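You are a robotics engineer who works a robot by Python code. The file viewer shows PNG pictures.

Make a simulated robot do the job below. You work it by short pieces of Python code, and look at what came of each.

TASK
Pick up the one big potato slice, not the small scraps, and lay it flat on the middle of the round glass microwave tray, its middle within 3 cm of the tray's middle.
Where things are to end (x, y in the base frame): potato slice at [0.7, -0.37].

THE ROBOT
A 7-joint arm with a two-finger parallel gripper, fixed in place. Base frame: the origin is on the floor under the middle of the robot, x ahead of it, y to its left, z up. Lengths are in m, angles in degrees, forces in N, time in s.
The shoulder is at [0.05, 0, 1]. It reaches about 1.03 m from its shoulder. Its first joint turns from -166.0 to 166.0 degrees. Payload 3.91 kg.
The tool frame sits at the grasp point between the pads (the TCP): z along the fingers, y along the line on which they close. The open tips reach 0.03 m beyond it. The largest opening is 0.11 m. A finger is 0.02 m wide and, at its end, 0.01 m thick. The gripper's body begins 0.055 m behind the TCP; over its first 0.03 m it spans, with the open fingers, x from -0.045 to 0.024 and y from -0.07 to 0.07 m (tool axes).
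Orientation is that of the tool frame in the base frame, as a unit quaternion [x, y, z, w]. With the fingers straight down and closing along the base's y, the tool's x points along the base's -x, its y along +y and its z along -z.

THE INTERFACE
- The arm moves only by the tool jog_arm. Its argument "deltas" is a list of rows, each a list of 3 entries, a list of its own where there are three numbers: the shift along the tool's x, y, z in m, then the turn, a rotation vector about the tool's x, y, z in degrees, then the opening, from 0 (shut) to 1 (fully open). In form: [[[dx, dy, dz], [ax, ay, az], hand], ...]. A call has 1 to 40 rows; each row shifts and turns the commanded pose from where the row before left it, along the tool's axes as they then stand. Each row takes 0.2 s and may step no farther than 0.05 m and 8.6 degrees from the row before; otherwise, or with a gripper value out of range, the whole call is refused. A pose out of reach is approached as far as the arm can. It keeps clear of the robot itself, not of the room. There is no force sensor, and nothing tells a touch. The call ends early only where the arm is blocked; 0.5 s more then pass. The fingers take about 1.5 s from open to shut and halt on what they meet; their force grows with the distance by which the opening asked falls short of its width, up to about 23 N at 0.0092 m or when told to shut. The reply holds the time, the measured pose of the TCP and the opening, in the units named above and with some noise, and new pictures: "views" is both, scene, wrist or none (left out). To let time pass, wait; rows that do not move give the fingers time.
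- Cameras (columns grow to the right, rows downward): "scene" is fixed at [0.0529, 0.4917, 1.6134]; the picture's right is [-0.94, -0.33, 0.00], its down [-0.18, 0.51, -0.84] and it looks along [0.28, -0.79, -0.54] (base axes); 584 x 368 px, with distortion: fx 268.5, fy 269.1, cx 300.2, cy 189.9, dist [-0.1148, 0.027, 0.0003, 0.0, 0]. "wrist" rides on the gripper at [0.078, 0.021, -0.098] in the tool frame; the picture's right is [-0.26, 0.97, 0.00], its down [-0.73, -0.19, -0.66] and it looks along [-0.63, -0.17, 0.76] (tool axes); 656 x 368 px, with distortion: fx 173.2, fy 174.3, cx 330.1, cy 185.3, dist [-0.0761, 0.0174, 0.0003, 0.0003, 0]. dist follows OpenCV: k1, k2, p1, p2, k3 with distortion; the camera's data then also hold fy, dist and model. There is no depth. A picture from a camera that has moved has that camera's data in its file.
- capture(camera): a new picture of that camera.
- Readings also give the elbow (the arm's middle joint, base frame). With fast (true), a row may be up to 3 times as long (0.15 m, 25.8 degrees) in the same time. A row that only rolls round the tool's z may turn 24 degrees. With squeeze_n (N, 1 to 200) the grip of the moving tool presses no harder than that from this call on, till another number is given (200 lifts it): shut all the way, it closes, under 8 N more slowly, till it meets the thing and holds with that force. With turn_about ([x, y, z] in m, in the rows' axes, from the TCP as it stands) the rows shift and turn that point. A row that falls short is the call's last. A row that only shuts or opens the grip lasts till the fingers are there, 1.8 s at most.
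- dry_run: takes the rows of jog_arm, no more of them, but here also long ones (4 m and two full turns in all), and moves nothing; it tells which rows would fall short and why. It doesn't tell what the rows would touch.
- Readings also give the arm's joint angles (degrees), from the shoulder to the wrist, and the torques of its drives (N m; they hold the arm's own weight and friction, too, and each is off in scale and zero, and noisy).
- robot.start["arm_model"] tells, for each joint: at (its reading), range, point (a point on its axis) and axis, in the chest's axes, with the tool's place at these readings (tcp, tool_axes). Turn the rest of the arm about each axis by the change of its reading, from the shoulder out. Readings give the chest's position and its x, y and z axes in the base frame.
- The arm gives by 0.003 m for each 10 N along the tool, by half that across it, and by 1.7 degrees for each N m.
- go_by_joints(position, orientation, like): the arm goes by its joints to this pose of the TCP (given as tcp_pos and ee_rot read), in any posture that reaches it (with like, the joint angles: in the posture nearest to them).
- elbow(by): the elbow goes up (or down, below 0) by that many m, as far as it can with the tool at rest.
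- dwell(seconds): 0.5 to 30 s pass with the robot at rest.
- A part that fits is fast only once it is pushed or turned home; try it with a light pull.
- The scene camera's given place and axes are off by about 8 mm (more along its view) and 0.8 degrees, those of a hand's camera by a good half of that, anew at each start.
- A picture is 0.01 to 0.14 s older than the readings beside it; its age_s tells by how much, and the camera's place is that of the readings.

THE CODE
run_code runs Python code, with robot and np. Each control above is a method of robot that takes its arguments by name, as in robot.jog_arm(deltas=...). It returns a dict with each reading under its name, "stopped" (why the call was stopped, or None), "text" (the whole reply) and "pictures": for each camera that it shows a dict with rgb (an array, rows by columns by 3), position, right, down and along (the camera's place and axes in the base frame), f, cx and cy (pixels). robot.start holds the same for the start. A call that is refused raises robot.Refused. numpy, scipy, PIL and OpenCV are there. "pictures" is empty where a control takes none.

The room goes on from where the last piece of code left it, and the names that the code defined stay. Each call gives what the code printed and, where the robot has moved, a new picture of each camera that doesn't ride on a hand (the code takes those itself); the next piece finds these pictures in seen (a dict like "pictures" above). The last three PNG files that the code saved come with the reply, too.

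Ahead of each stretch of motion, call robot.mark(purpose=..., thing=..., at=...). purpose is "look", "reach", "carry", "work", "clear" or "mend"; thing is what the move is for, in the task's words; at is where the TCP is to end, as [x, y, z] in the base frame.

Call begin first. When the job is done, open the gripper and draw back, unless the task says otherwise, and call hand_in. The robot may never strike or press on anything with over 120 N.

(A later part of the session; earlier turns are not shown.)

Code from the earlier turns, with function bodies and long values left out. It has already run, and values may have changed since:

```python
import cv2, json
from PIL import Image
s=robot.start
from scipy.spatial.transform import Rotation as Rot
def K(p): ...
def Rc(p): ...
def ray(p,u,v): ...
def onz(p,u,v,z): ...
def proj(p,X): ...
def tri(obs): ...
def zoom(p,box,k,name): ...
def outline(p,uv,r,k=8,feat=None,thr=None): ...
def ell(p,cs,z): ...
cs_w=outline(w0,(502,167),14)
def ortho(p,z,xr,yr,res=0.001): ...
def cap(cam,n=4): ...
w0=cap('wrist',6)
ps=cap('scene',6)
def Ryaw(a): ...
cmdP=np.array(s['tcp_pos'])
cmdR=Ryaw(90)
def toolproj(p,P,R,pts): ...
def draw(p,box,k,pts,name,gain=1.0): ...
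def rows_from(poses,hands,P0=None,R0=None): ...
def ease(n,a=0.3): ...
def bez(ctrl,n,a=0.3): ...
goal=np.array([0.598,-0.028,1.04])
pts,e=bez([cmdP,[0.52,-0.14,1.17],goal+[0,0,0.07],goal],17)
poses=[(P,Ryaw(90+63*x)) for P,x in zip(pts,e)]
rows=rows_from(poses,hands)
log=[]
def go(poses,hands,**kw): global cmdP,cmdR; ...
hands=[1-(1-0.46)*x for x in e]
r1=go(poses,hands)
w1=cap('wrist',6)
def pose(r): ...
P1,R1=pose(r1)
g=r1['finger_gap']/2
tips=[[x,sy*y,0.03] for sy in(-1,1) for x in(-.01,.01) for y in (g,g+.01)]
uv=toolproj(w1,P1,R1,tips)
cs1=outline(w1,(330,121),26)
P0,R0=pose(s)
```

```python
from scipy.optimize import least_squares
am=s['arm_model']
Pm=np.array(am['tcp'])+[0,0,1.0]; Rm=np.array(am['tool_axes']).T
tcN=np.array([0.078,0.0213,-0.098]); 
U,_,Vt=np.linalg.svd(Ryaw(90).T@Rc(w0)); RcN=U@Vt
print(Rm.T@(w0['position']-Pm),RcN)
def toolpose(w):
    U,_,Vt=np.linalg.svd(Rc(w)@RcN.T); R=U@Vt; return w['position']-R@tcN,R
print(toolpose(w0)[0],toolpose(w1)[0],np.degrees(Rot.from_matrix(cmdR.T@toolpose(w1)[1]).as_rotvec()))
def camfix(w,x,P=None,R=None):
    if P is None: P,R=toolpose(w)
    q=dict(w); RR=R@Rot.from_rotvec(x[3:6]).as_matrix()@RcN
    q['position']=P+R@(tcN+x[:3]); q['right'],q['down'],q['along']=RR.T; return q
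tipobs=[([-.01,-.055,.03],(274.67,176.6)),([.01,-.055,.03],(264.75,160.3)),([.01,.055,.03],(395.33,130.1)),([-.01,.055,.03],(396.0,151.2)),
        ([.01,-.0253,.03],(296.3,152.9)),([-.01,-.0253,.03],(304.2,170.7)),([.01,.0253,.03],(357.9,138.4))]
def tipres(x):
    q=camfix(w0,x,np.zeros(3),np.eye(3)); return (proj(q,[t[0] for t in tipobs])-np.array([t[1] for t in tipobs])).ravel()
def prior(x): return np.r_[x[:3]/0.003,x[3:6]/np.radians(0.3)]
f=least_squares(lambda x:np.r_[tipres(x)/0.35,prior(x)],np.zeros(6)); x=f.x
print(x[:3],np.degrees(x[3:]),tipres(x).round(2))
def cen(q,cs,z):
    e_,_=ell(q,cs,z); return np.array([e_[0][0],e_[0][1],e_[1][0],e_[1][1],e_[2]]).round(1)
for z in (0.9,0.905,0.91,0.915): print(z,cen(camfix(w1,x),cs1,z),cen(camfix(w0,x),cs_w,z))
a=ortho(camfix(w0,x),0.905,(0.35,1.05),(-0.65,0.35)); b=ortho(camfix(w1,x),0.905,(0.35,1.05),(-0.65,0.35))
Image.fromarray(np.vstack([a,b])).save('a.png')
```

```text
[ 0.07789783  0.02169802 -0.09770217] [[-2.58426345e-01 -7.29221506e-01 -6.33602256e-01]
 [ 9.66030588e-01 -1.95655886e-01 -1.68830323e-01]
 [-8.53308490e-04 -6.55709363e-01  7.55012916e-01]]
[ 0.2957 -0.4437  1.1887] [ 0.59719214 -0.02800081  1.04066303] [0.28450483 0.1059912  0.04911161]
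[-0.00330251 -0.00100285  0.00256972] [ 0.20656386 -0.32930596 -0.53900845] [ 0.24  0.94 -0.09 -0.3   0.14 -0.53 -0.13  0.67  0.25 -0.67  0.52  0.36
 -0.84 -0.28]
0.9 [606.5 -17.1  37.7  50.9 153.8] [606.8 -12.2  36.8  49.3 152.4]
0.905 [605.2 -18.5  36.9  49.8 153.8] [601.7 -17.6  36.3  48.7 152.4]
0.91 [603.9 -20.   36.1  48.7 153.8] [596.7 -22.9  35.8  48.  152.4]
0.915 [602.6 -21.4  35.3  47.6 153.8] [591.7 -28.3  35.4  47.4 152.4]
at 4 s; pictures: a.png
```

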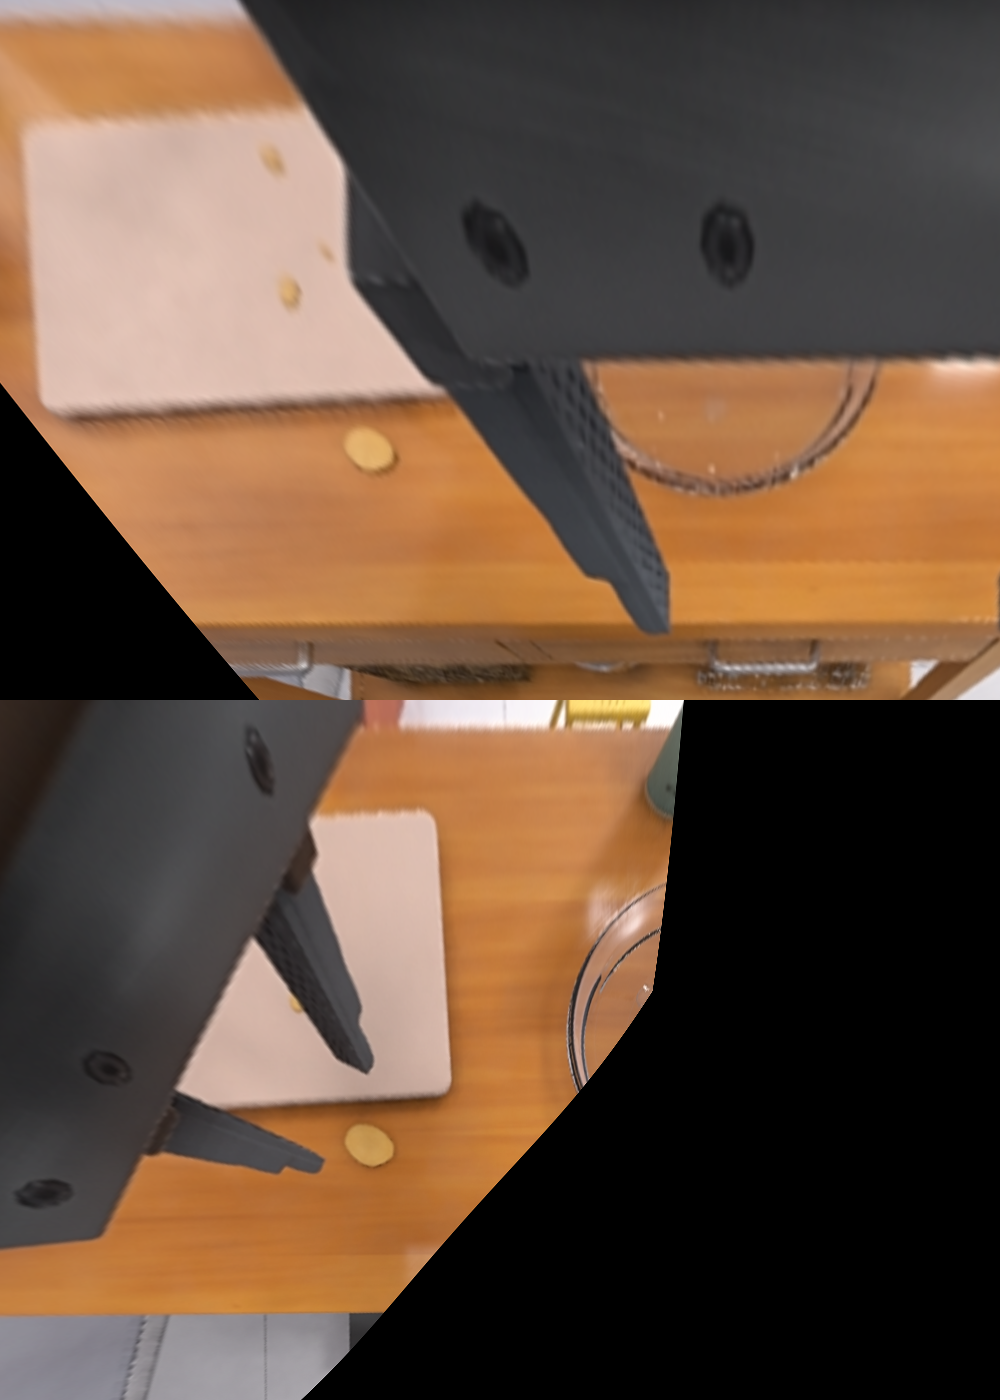

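```python
goal=np.array([0.6045,-0.0205,0.964])
robot.mark(purpose='reach',thing='big potato slice',at=goal.tolist())
pts,e=bez([cmdP,[goal[0],goal[1],1.01],goal],5,0.4)
r2=go([(P,cmdR) for P in pts],[0.46]*5)
w2=cap('wrist',6)
print(toolpose(w2)[0],np.degrees(Rot.from_matrix(cmdR.T@toolpose(w2)[1]).as_rotvec()))
Image.fromarray(w2['rgb']).resize((1312,736),Image.LANCZOS).save('w2.png')
zoom(w2,(275,90,395,190),11,'a.png')
```

```text
t: 5.3
tcp_pos: [0.6028, -0.0211, 0.9669]
ee_rot: [-0.522, 0.853, -0.001, 0.001]
finger_gap: 0.0506
joint angles: [22.8, 25.4, 26.4, 101.9, -13.5, 55.6, -53.9]
joint torques: [-1.65, -19.93, 1.96, -8.92, -0.16, -0.31, 0.12]
elbow: [0.2499, -0.0657, 1.364]
joints allow a turn about the tool's z of: [290.0, -160.0]
chest position: [-0.0011, 0.0001, 0.9994]
chest axes: [[1.0, 0.0, -0.0001], [0.0, 1.0, 0.0], [0.0001, 0.0, 1.0]]
cmd [ 0.6045 -0.0205  0.964 ] rot err [ 0.15757187 -0.03782966  0.07025391]
[ 0.60219133 -0.02073778  0.96519613] [0.24700931 0.0714247  0.17367132]
at 5 s; pictures: scene, w2.png, a.png
```

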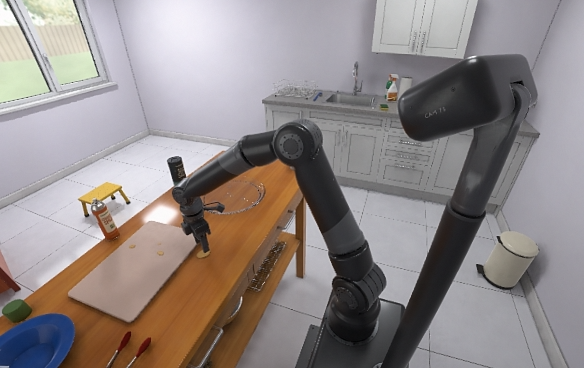

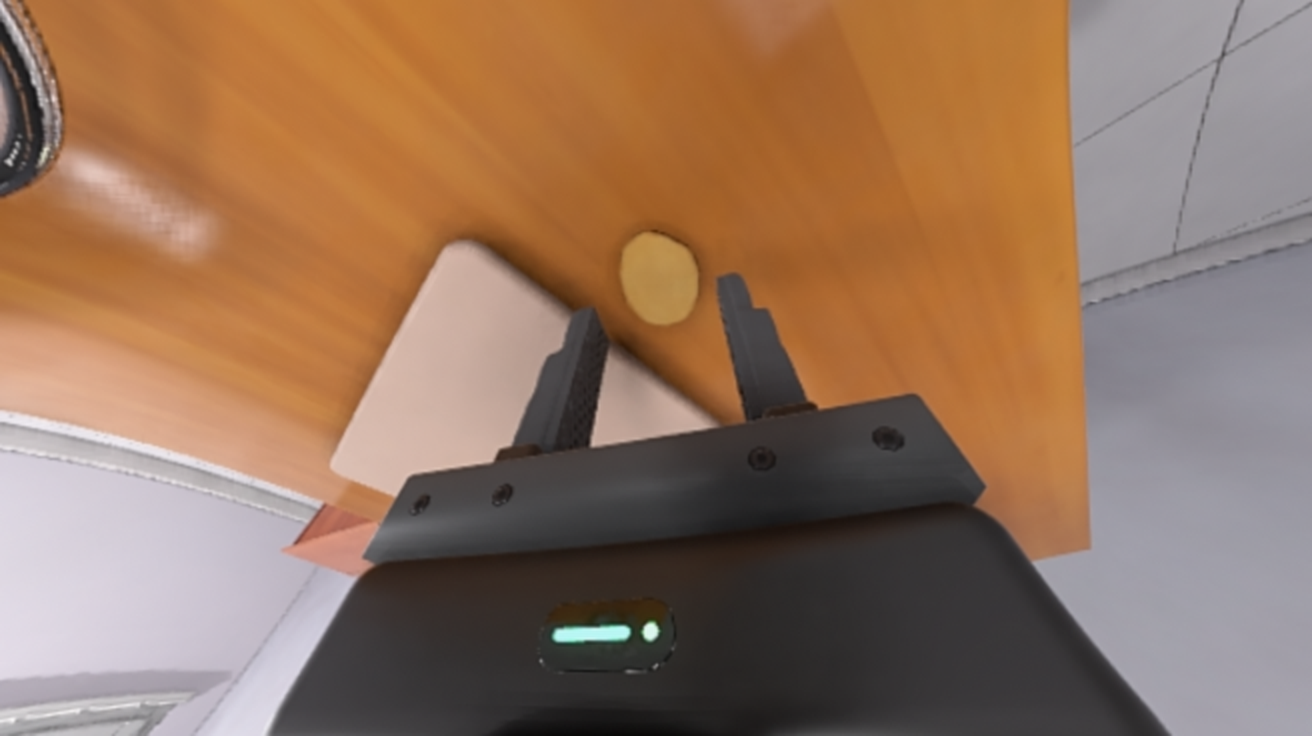

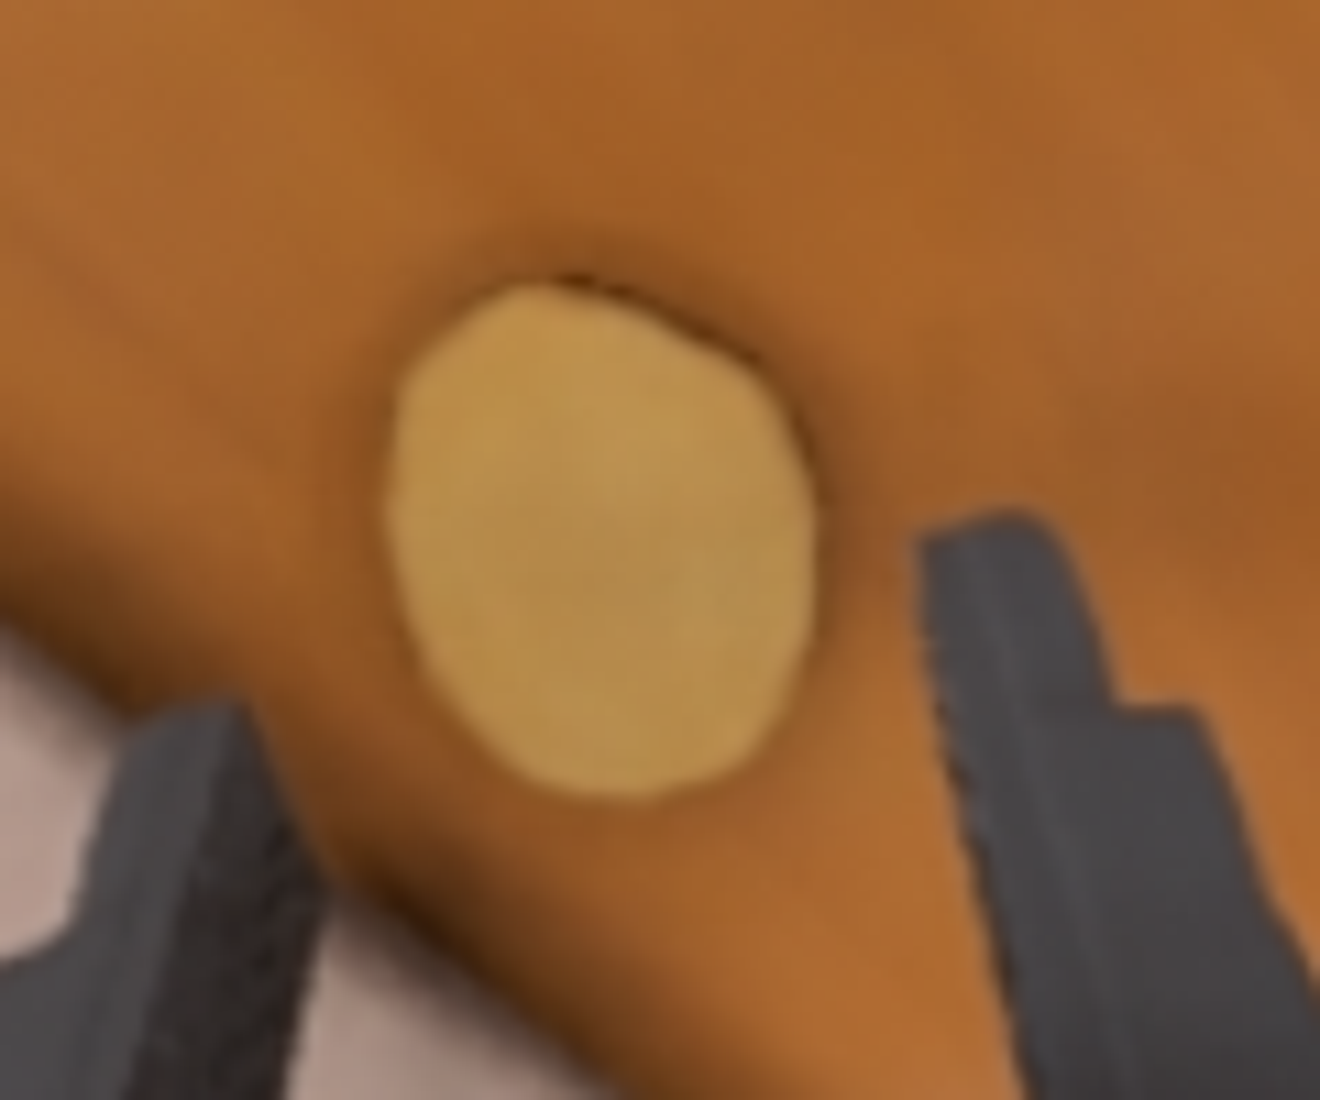

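```python
from scipy.ndimage import map_coordinates, gaussian_filter1d
cs2=outline(w2,(329,139),29)
def fk(q):
    R=np.eye(3); t=np.zeros(3)
    for a,a0,pt,ax in zip(q,am['at'],am['point'],am['axis']):
        ax=np.array(ax)/np.linalg.norm(ax); Ri=Rot.from_rotvec(ax*np.radians(a-a0)).as_matrix(); ti=np.array(pt)-Ri@np.array(pt)
        t=R@ti+t; R=R@Ri
    return R@np.array(am['tcp'])+t+[0,0,1],R@Rm
for r in (s,r1,r2):
    P,R=fk(r['joint angles']); print('fk',P,np.degrees(Rot.from_matrix(cmdR.T@R).as_rotvec()),r['tcp_pos'])
def edgepts(w,q,A,B,n,feat,sign,rad=5):
    # edge near the image of the 3D segment A-B
    X=np.linspace(A,B,n); uv=proj(q,X); uv2=proj(q,X+(np.array(B)-A)*1e-3); out=[]
    g=feat(w['rgb'].astype(float))
    for a,b in zip(uv,uv2):
        t=(b-a)/np.linalg.norm(b-a); nn=np.array([-t[1],t[0]]); ss=np.arange(-rad,rad+.01,.1)
        if not(6<a[0]<g.shape[1]-6 and 6<a[1]<g.shape[0]-6): continue
        pr=np.mean([map_coordinates(g,[a[1]+ss*nn[1]+k*t[1],a[0]+ss*nn[0]+k*t[0]],order=3) for k in(-2,-1,0,1,2)],0)
        d=np.abs(np.gradient(gaussian_filter1d(pr,4))); out.append(a+ss[d.argmax()]*nn)
    return np.array(out)
red=lambda im: im[...,0]
e1=edgepts(w1,camfix(w1,x),[0.436,-0.12,0.903],[0.436,0.45,0.903],16,red,0)
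e2=edgepts(w2,camfix(w2,x),[0.436,-0.10,0.903],[0.436,0.45,0.903],16,red,0,7)
e0=edgepts(w0,camfix(w0,x),[0.426,-0.66,0.905],[0.426,0.25,0.905],26,red,0,3)
ims=[]
for w,e_ in((w0,e0),(w1,e1),(w2,e2)):
    draw(w,(200,0,656,300),2,e_,'t.png'); ims.append(np.array(Image.open('t.png')))
Image.fromarray(np.vstack(ims)).save('t.png')
for z in (0.9,0.905,0.91,0.915): print(z,cen(camfix(w2,x),cs2,z),cen(camfix(w1,x),cs1,z),cen(camfix(w0,x),cs_w,z))
for w,e_ in((w0,e0),(w1,e1),(w2,e2)): print(np.array([onz(camfix(w,x),u,v,0.9)[:2] for u,v in e_]).round(4).T)
```

```text
fk [ 0.29567369 -0.44370146  1.18928379] [-3.68327058e-03 -3.55553462e-02  6.30088086e+01] [0.2956, -0.4445, 1.1871]
fk [ 0.59600346 -0.02829976  1.04221675] [0.23448989 0.09191943 0.04606478] [0.5954, -0.0277, 1.0408]
fk [ 0.60272306 -0.02054791  0.9663468 ] [0.23091203 0.00285213 0.06056584] [0.6028, -0.0211, 0.9669]
0.9 [605.4 -17.5  38.   51.1 152.7] [606.5 -17.1  37.7  50.9 153.8] [606.8 -12.2  36.8  49.3 152.4]
0.905 [603.7 -19.3  36.8  49.5 152.7] [605.2 -18.5  36.9  49.8 153.8] [601.7 -17.6  36.3  48.7 152.4]
0.91 [601.9 -21.2  35.6  47.9 152.7] [603.9 -20.   36.1  48.7 153.8] [596.7 -22.9  35.8  48.  152.4]
0.915 [600.2 -23.1  34.4  46.4 152.7] [602.6 -21.4  35.3  47.6 153.8] [591.7 -28.3  35.4  47.4 152.4]
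[[ 0.4219  0.4314  0.4316  0.4316  0.4318  0.4312  0.4312  0.4306  0.4309
   0.4295  0.4225  0.4297  0.4297  0.4292  0.43    0.4297  0.4297  0.4299
   0.4297  0.4297  0.4294  0.4294  0.4291]
 [-0.661  -0.6269 -0.59   -0.5529 -0.5159 -0.4789 -0.4418 -0.4049 -0.3679
  -0.3311 -0.2956 -0.2572 -0.2202 -0.1835 -0.1463 -0.1094 -0.0725 -0.0354
   0.0014  0.0383  0.075   0.1119  0.1486]]
[[ 0.4351  0.4364  0.436   0.4358  0.4354  0.4339  0.434   0.4338  0.4338
   0.4339  0.4335  0.4336  0.4336]
 [-0.0052  0.0327  0.0714  0.11    0.1486  0.1877  0.2262  0.2648  0.3033
   0.3417  0.3803  0.4188  0.4572]]
[[0.4363 0.4361 0.4357 0.4356 0.4344 0.4333 0.4326 0.4329 0.4342 0.4336
  0.4338 0.4335 0.4335]
 [0.0093 0.0472 0.0849 0.1224 0.1607 0.1989 0.2369 0.274  0.3103 0.3482
  0.3853 0.4229 0.4603]]
at 5 s; pictures: t.png
```

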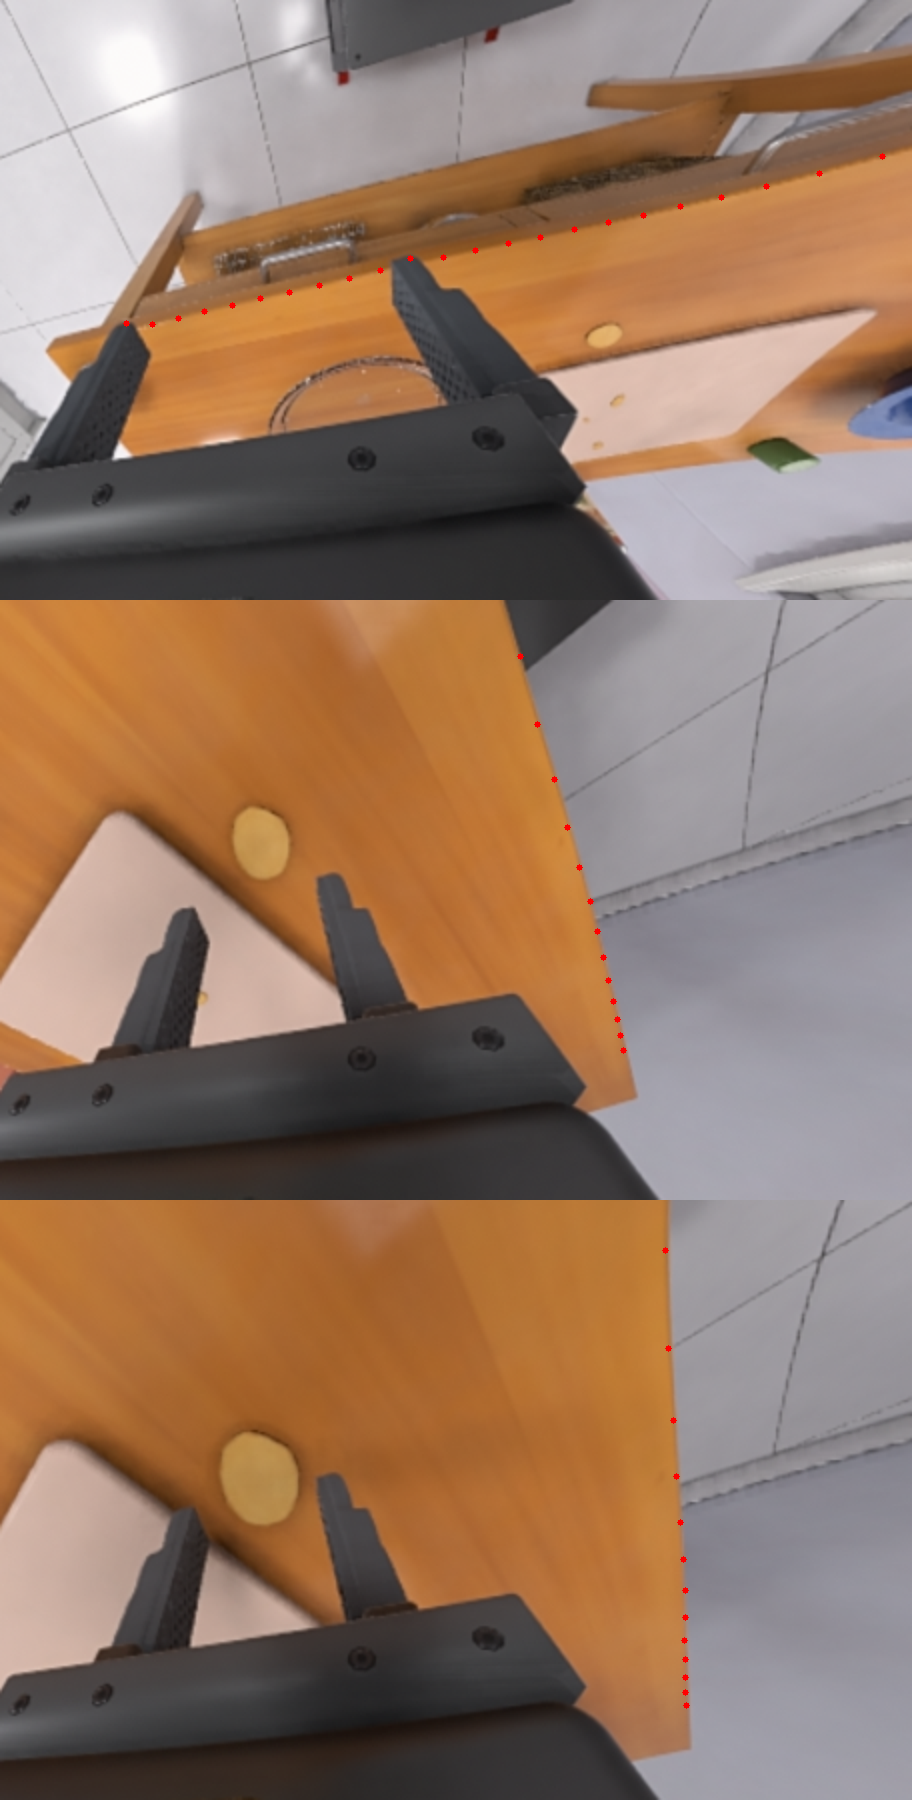

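```python
e0g=np.delete(e0,[0,9,10],0)
def avgpose(w,r):
    Pa,Ra=toolpose(w); Pb,Rb=fk(r['joint angles']); Pc,Rc_=pose(r)
    return (Pa*0.4+Pb*0.4+Pc*0.2), Rot.from_matrix([Ra,Rb]).mean().as_matrix()
V=[(w0,avgpose(w0,s),cs_w,e0g),(w1,avgpose(w1,r1),cs1,e1),(w2,avgpose(w2,r2),cs2,e2)]
def und(w,uv):
    x=cv2.undistortPointsIter(np.array(uv,float)[:,None],K(w),np.array(w['dist']),None,None,(3,100,1e-9))[:,0]; return np.c_[x,np.ones(len(x))]
U_=[(und(w,cs),und(w,e_)) for w,_,cs,e_ in V]
def plane(q,D,z):
    d=D@Rc(q).T; return q['position']+d*((z-q['position'][2])/d[:,2])[:,None]
def cent(Pp):
    x_,y_=Pp[:,0],Pp[:,1]; x1,y1=np.roll(x_,-1),np.roll(y_,-1); c=x_*y1-x1*y_; A=c.sum()/2
    return np.array([((x_+x1)*c).sum(),((y_+y1)*c).sum()])/(6*A),np.sqrt(abs(A)/np.pi)
def res(v,show=False):
    x=v[:6]; zs,zt,sx,sy,sr,ex,ek=v[6:13]; out=[tipres(x)/0.5,prior(x),[(zs-zt-0.003)/0.0015],[ek/0.004]]
    for i,((w,(P,R),cs,e_),(Ds,De)) in enumerate(zip(V,U_)):
        d=v[13+6*i:19+6*i]; q=camfix(w,x,P+d[:3],R@Rot.from_rotvec(d[3:]).as_matrix())
        out+= [d[:3]/0.0005,d[3:]/np.radians(0.06)]
        c,r=cent(plane(q,Ds,zs)); sg=[0.0015,0.0004,0.0003][i]
        out+=[(c-[sx,sy])/sg,[(r-sr)/[0.0006,0.00012,0.0001][i]]]
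        E=plane(q,De,zt); out.append((E[:,0]-ex-ek*E[:,1])/0.0015)
        if show: print(i,c,r,(E[:,0]-ex-ek*E[:,1]).mean(),d[:3])
    return np.concatenate(out)
v0=np.r_[x,0.903,0.9,0.605,-0.018,0.021,0.433,0,np.zeros(18)]
f=least_squares(res,v0,x_scale=1e-3); v=f.x; res(v,True)
sd=np.sqrt(np.diag(np.linalg.inv(f.jac.T@f.jac)))
print(v[:3],np.degrees(v[3:6]),v[6:13],sd[6:13],f.cost*2,tipres(v[:6]).round(2))
xc=v[:6]
P2=V[2][1][0]+v[25:28]; R2=V[2][1][1]
q2=camfix(w2,xc,P2,R2); S=plane(q2,U_[2][0],v[6]); St=(S-P2)@cmdR
print('tcp now',P2,'slice in tool',St.min(0),St.max(0))
for sg in(-1,1):
    i=np.argmax(sg*St[:,1]); m=sg*St[:,1]>sg*St[i,1]-0.0005; print(sg,St[i],St[m,0].min(),St[m,0].max())
Image.fromarray(ortho(q2,v[7],(0.55,0.68),(-0.085,0.045),0.00015)).save('a.png')
```

```text
0 [ 0.60612195 -0.01686524] 0.02111114753527208 -7.465411777923727e-05 [ 1.18888903e-04 -6.38061689e-05  6.10600631e-06]
1 [ 0.60567223 -0.01743971] 0.021869194722123623 8.096953680892071e-05 [-7.53385241e-05  1.79622791e-06  1.58470021e-04]
2 [ 0.60569692 -0.01746092] 0.021992107134229485 3.38829520782758e-05 [-4.35503345e-05  6.20099271e-05 -1.64575998e-04]
[-0.00374788 -0.00035886  0.00245466] [ 0.32119711 -0.17883847 -0.27495133] [ 9.00619243e-01  8.96086675e-01  6.05698866e-01 -1.74386088e-02
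  2.19283367e-02  4.32735636e-01  5.91765139e-04] [0.00178855 0.00137973 0.00081417 0.00073758 0.00021007 0.00081355
 0.00232405] 32.16381963994164 [ 0.36  1.09 -0.02 -0.12  0.05 -0.77 -0.08  0.49  0.2  -0.57  0.55  0.46
 -0.98 -0.37]
tcp now [ 0.6024822  -0.02067227  0.9658326 ] slice in tool [-0.02962452 -0.02009359  0.06521335] [0.02191041 0.01803747 0.06521335]
-1 [-0.00582223 -0.02009359  0.06521335] -0.011430482456356545 0.0007798004197140695
1 [-0.00303125  0.01803747  0.06521335] -0.006519423848306143 0.0015319824365138996
at 5 s; pictures: a.png
```

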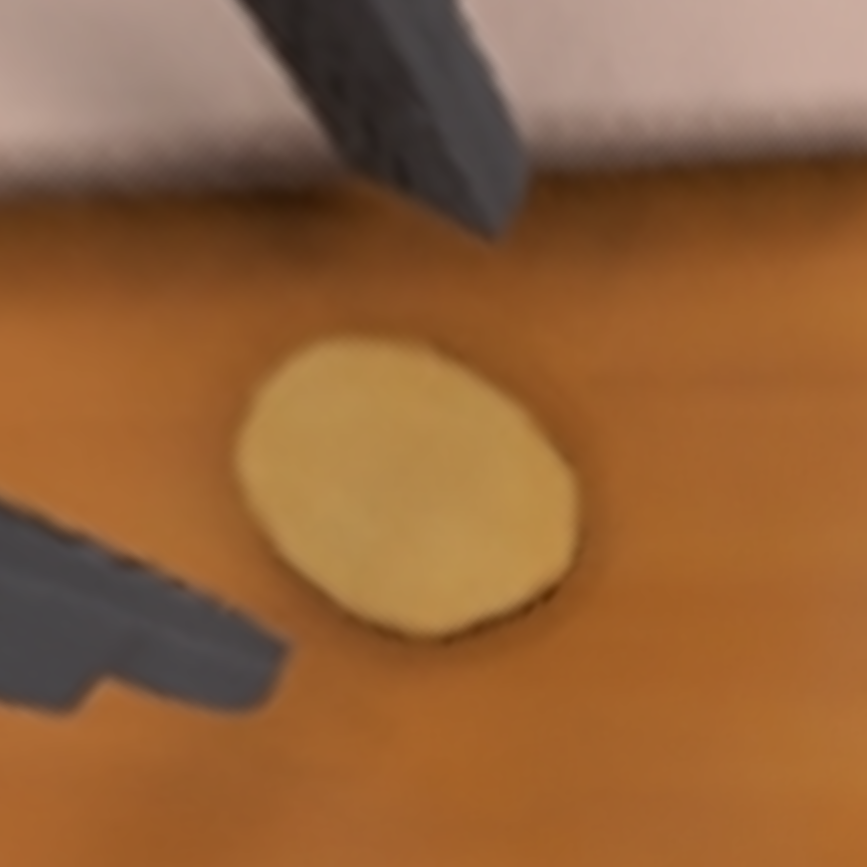

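```python
off=P2-cmdP; print('offset real-cmd',off)
tgt=np.array([0.6057,-0.0174,0.9272])
goal=tgt-off
robot.mark(purpose='reach',thing='big potato slice',at=tgt.tolist())
fr=[(0.4,0.15),(0.85,0.45),(1,0.72),(1,0.88),(1,0.96),(1,1)]
d=goal-cmdP
r3=go([(cmdP+d*np.array([a,a,b]),cmdR) for a,b in fr],[0.46]*6)
w3=cap('wrist',6)
print(toolpose(w3)[0],fk(r3['joint angles'])[0],np.degrees(Rot.from_matrix(cmdR.T@toolpose(w3)[1]).as_rotvec()))
zoom(w3,(275,100,395,200),11,'a.png')
cs3=outline(w3,(329,156),36,feat=lambda im: im[...,1], thr=None)
q3=camfix(w3,xc,*avgpose(w3,r3))
for z in (0.896,0.898,0.9,0.902,0.904): print(z,cent(plane(q3,und(w3,cs3),z)),cent(plane(q2,U_[2][0],z)))
```

```text
offset real-cmd [-0.0020178  -0.00017227  0.0018326 ]
t: 6.5
tcp_pos: [0.6089, -0.017, 0.9316]
ee_rot: [-0.522, 0.853, -0.001, 0.001]
finger_gap: 0.0507
joint angles: [21.2, 28.6, 25.3, 102.8, -15.2, 51.8, -52.0]
joint torques: [-0.99, -16.99, 1.24, -7.49, -0.2, -0.49, -0.07]
elbow: [0.2757, -0.0699, 1.3506]
joints allow a turn about the tool's z of: [280.0, -160.0]
chest position: [-0.0013, 0.0001, 0.9994]
chest axes: [[1.0, 0.0, 0.0001], [0.0, 1.0, 0.0], [-0.0001, 0.0, 1.0]]
cmd [ 0.6077178  -0.01722773  0.9253674 ] rot err [ 0.15757187 -0.03782966  0.07025391]
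[ 0.60754534 -0.01457379  0.92937476] [ 0.60783506 -0.01544384  0.93028868] [0.2258425  0.00735291 0.01658892]
0.896 (array([ 0.60744741, -0.01586077]), np.float64(0.022923400718761956)) (array([ 0.6073113 , -0.01574226]), np.float64(0.02262493685530659))
0.898 (array([ 0.60664141, -0.01672392]), np.float64(0.022569826400237632)) (array([ 0.60661406, -0.01648303]), np.float64(0.02235125506968598))
0.9 (array([ 0.60583541, -0.01758707]), np.float64(0.022216252081713017)) (array([ 0.60591683, -0.0172238 ]), np.float64(0.02207757328406596))
0.902 (array([ 0.60502941, -0.01845021]), np.float64(0.021862677763188485)) (array([ 0.60521959, -0.01796457]), np.float64(0.021803891498445065))
0.904 (array([ 0.60422341, -0.01931336]), np.float64(0.021509103444663558)) (array([ 0.60452235, -0.01870534]), np.float64(0.021530209712824783))
at 7 s; pictures: scene, a.png
```

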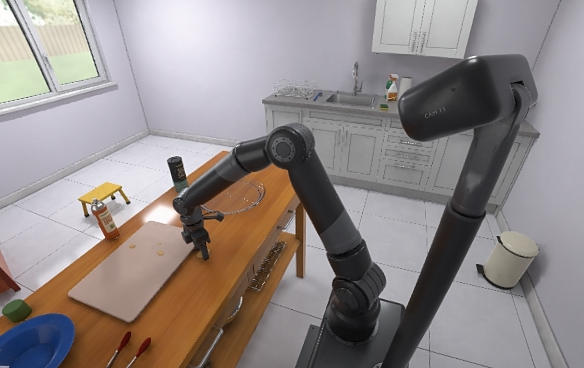

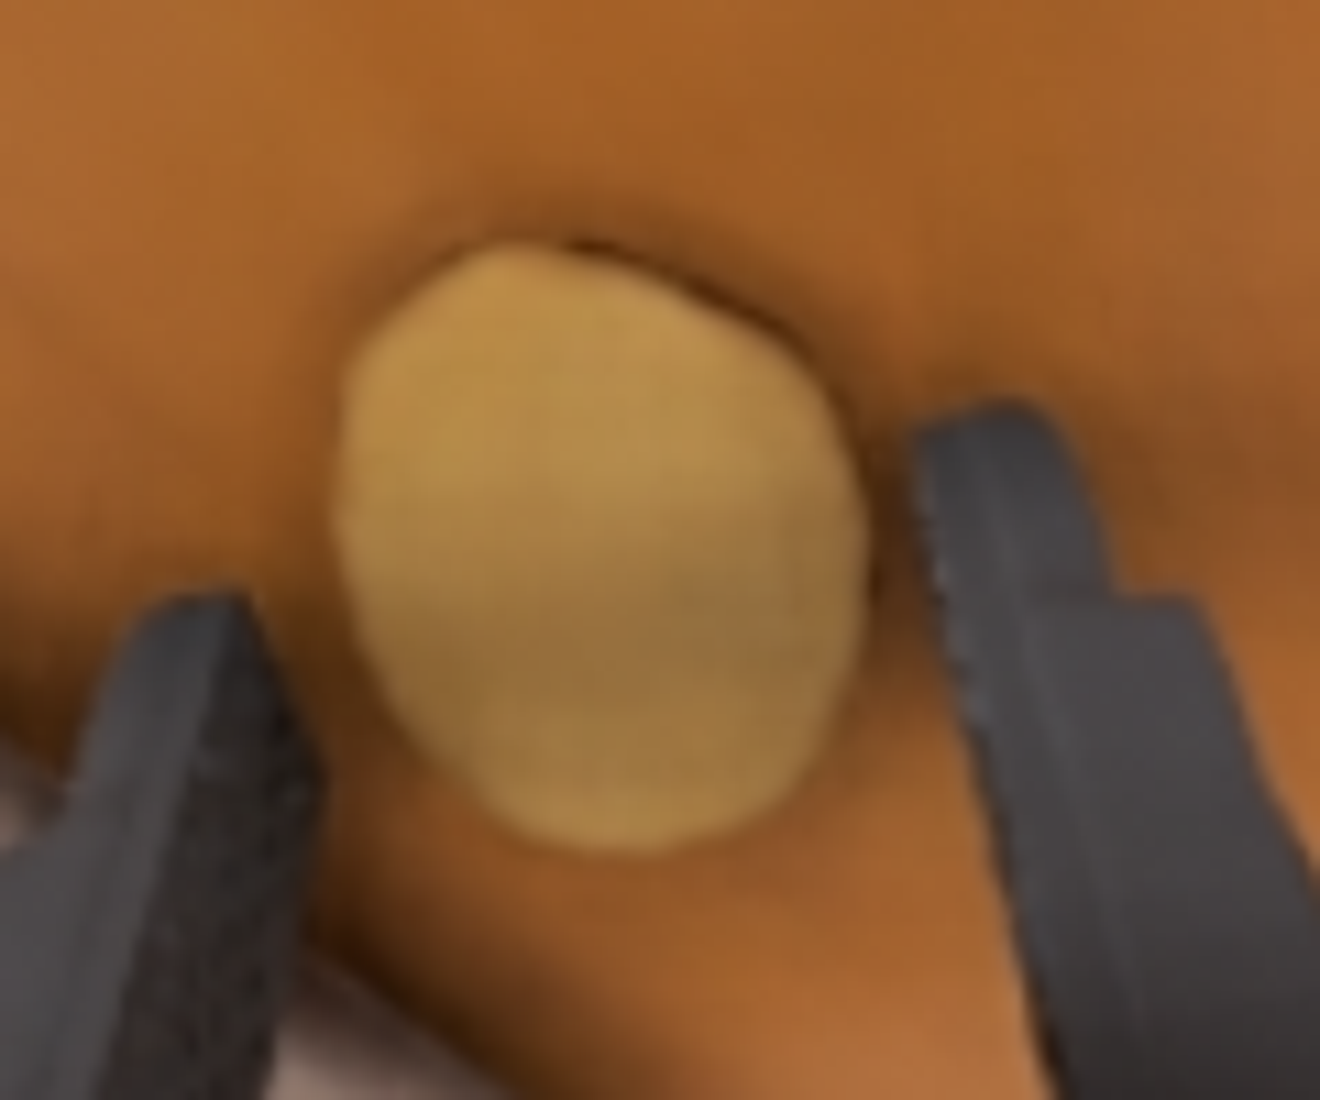

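```python
robot.mark(purpose='reach',thing='big potato slice',at=[0.6055,-0.0178,0.9302])
g1=cmdP+[-0.0005,-0.0005,0.0029]
r4=go([(g1,cmdR),(g1,cmdR),(g1,cmdR)],[0.42,0,0],squeeze_n=7)
w4=cap('wrist',4)
print(toolpose(w4)[0],fk(r4['joint angles'])[0])
zoom(w4,(275,100,395,200),11,'a.png')
```

```text
t: 8.0
tcp_pos: [0.6062, -0.016, 0.9293]
ee_rot: [-0.521, 0.853, 0.0, 0.0]
finger_gap: 0.0399
joint angles: [21.4, 28.5, 25.4, 103.0, -15.0, 51.9, -52.3]
joint torques: [-2.02, -20.65, 1.6, -8.3, -0.12, -0.28, 0.02]
elbow: [0.2693, -0.07, 1.3498]
joints allow a turn about the tool's z of: [280.0, -160.0]
chest position: [-0.0011, 0.0001, 0.9994]
chest axes: [[1.0, 0.0, -0.0001], [0.0, 1.0, 0.0], [0.0001, 0.0, 1.0]]
cmd [ 0.6072178  -0.01772773  0.9282674 ] rot err [0.         0.         0.16804249]
[ 0.60575468 -0.01668047  0.93049174] [ 0.60600448 -0.01583158  0.93021393]
at 8 s; pictures: scene, a.png
```

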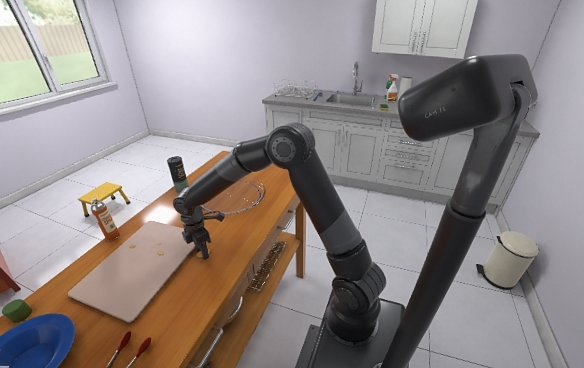

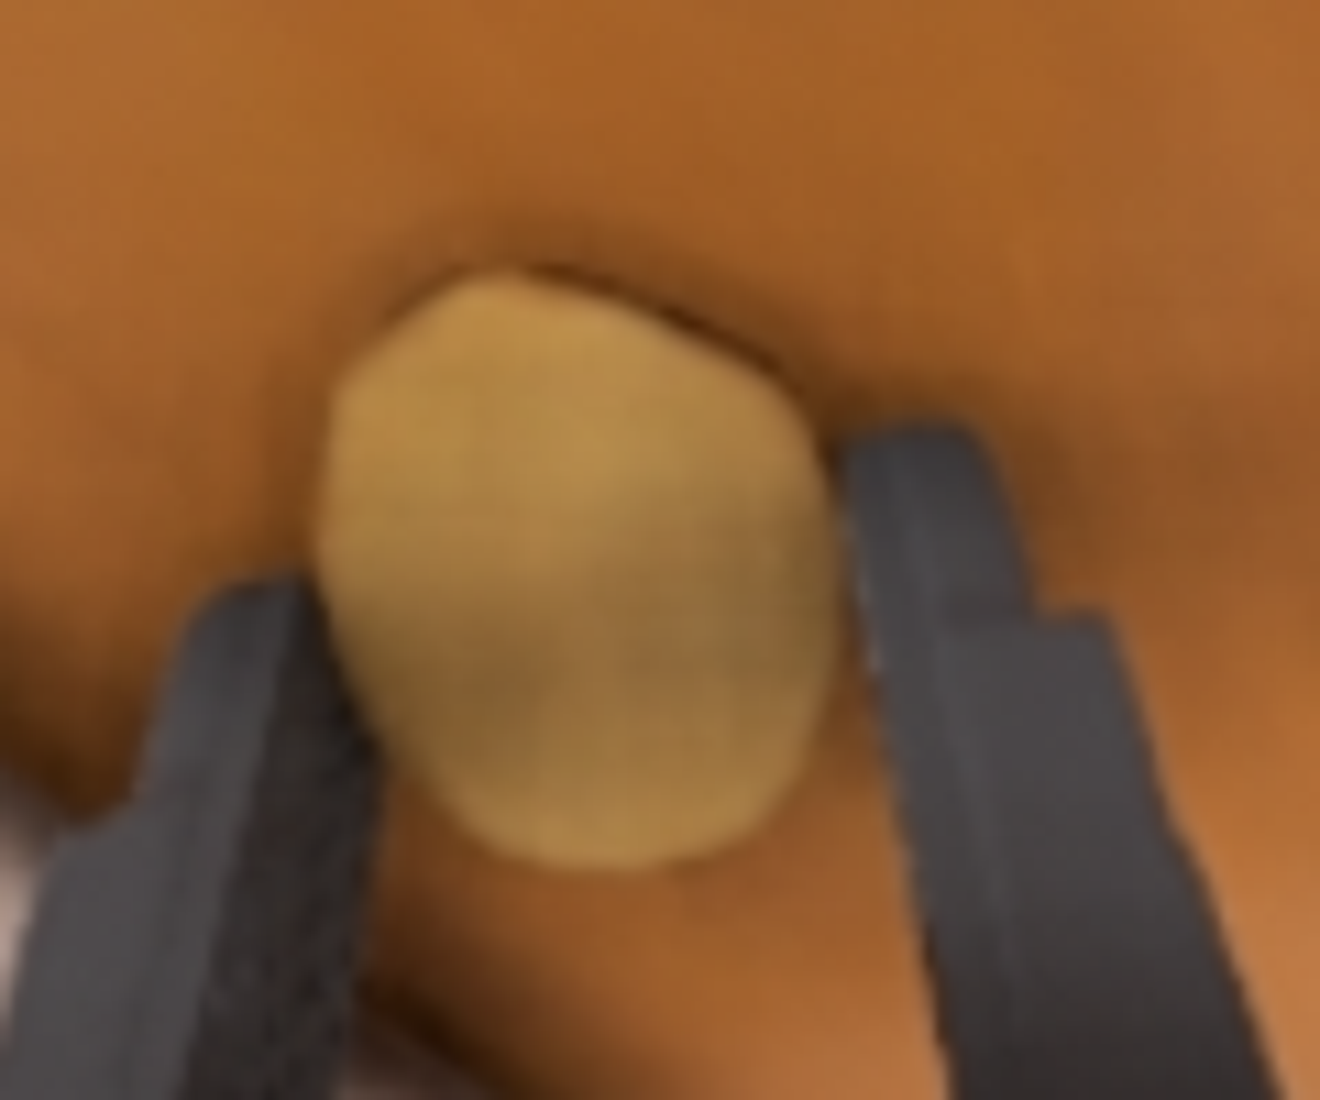

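```python
w4b=cap('wrist',2)
print(np.abs(w4b['rgb'][110:190,285:385].astype(int)-w4['rgb'][110:190,285:385]).mean())
q0=camfix(w0,xc,*V[0][1]); q1=camfix(w1,xc,*V[1][1])
zoom(w1,(0,0,165,110),8,'a.png'); zoom(w0,(325,170,435,225),12,'b.png')
for z in (0.91,0.915,0.92,0.925,0.93):
    pass
a=ortho(q0,0.92,(0.5,0.9),(-0.57,-0.17),0.0006); b=ortho(q1,0.92,(0.5,0.9),(-0.57,-0.17),0.0006); c=ortho(ps,0.92,(0.5,0.9),(-0.57,-0.17),0.0006); d=ortho(q2,0.92,(0.5,0.9),(-0.57,-0.17),0.0006)
Image.fromarray(np.vstack([np.hstack([a,b]),np.hstack([c,d])])).save('c.png')
```

```text
1.1822083333333333
at 8 s; pictures: a.png, b.png, c.png
```

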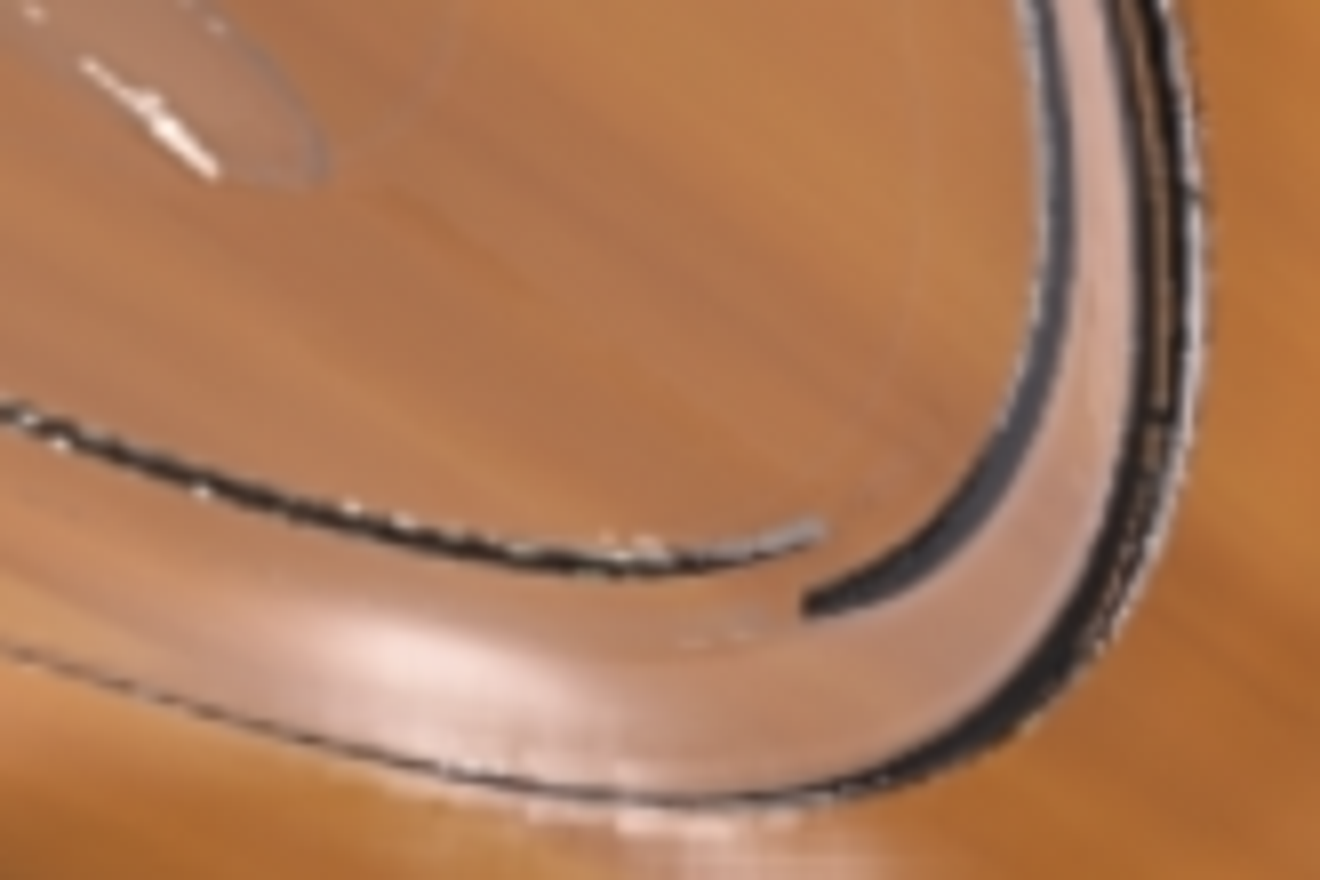

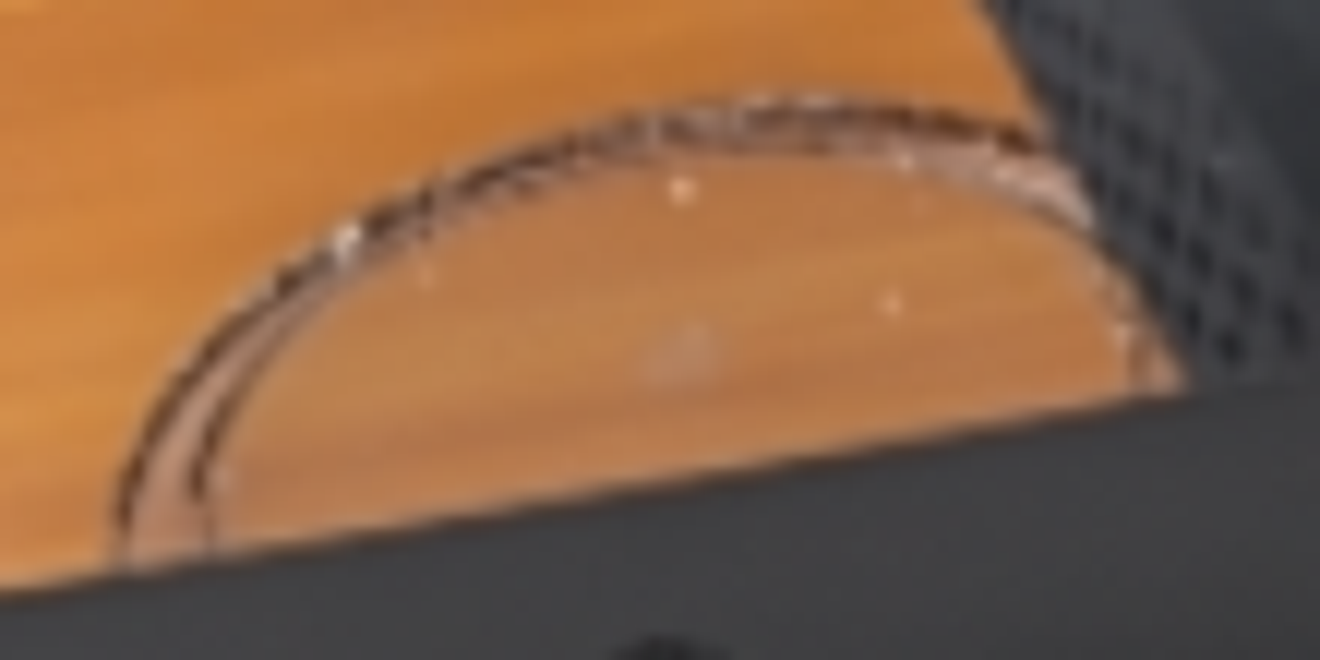

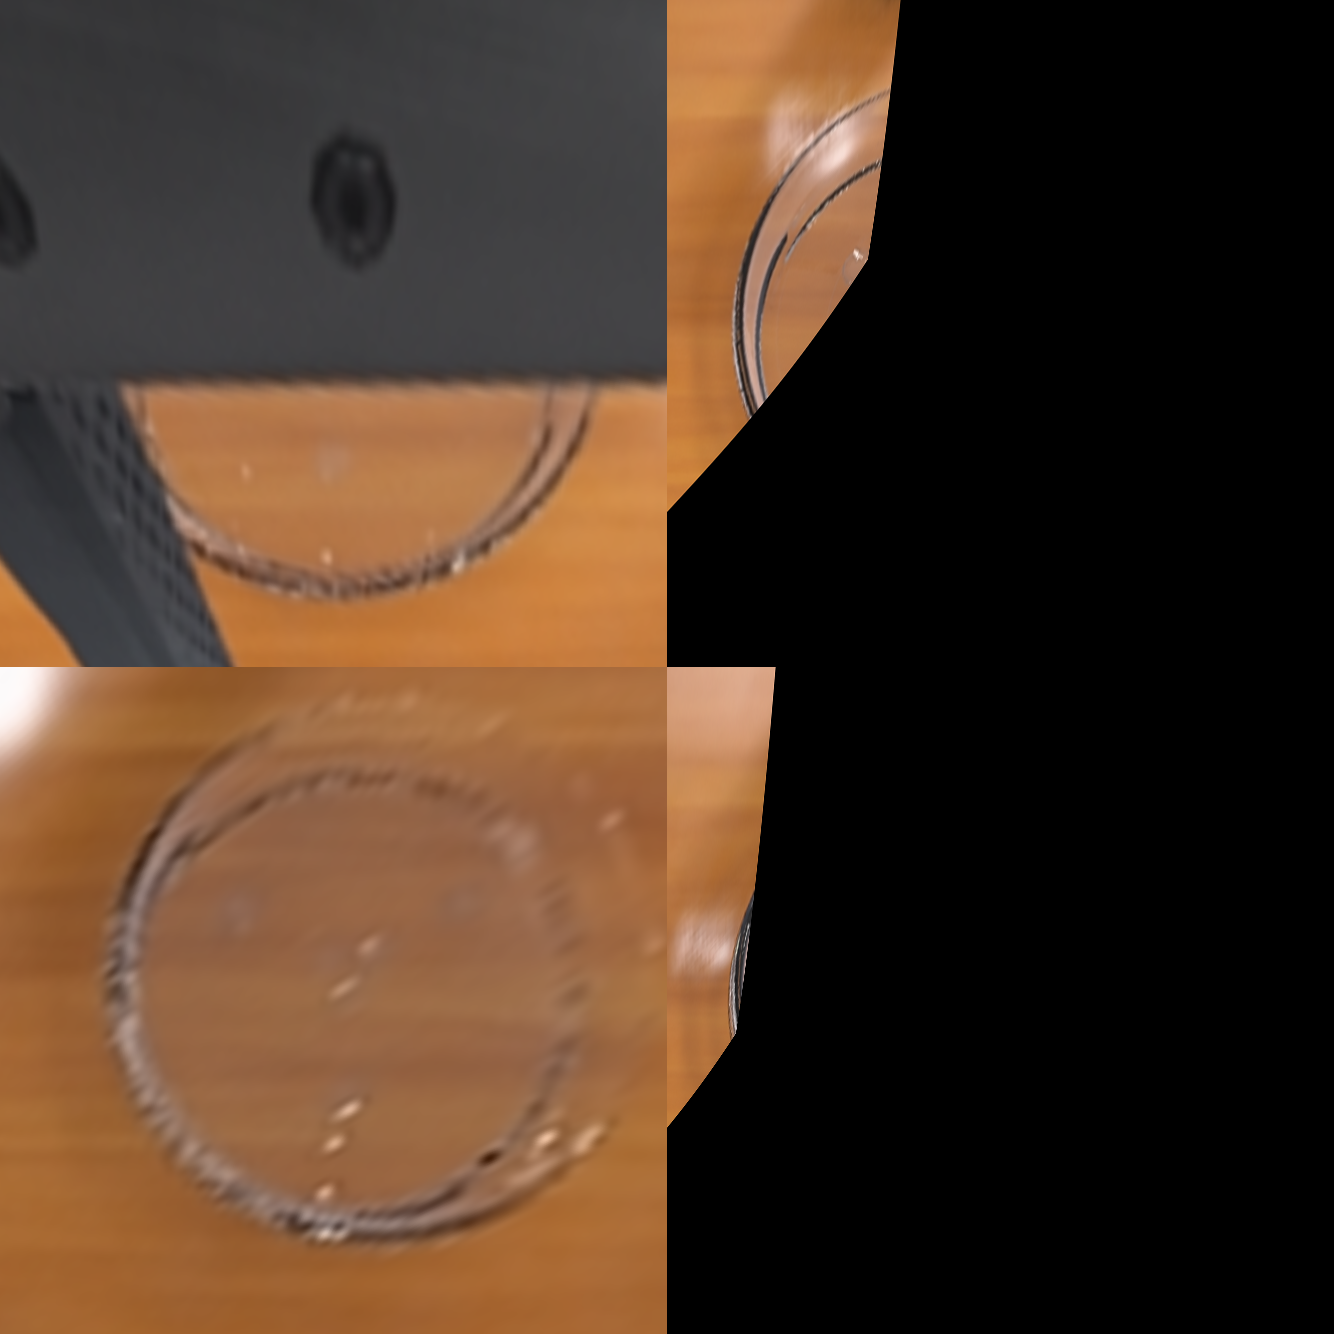

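```python
robot.mark(purpose='carry',thing='big potato slice',at=[0.70,-0.37,0.94])
goal=np.array([0.611,-0.032,0.985])
pts,e=bez([cmdP,cmdP+[0,0,0.04],goal],5,0.45)
r5=go([(P,cmdR) for P in pts],[0]*5)
w5=cap('wrist',4)
print(toolpose(w5)[0],fk(r5['joint angles'])[0])
zoom(w5,(275,100,395,200),11,'a.png')
Image.fromarray(w5['rgb']).resize((1312,736),Image.LANCZOS).save('w5.png')
```

```text
t: 9.4
tcp_pos: [0.6115, -0.0295, 0.9842]
ee_rot: [-0.521, 0.853, 0.0, 0.0]
finger_gap: 0.0399
joint angles: [23.4, 25.3, 26.2, 99.0, -12.7, 58.7, -55.7]
joint torques: [-2.61, -19.28, 1.54, -9.76, -0.21, -0.19, 0.07]
elbow: [0.2536, -0.0672, 1.363]
joints allow a turn about the tool's z of: [290.0, -150.0]
chest position: [-0.0011, 0.0001, 0.9994]
chest axes: [[1.0, 0.0, -0.0001], [0.0, 1.0, 0.0], [0.0001, 0.0, 1.0]]
cmd [ 0.611 -0.032  0.985] rot err [0.         0.         0.16804249]
[ 0.60992826 -0.03036653  0.98280799] [ 0.61081494 -0.03046216  0.98463141]
at 9 s; pictures: scene, a.png, w5.png
```

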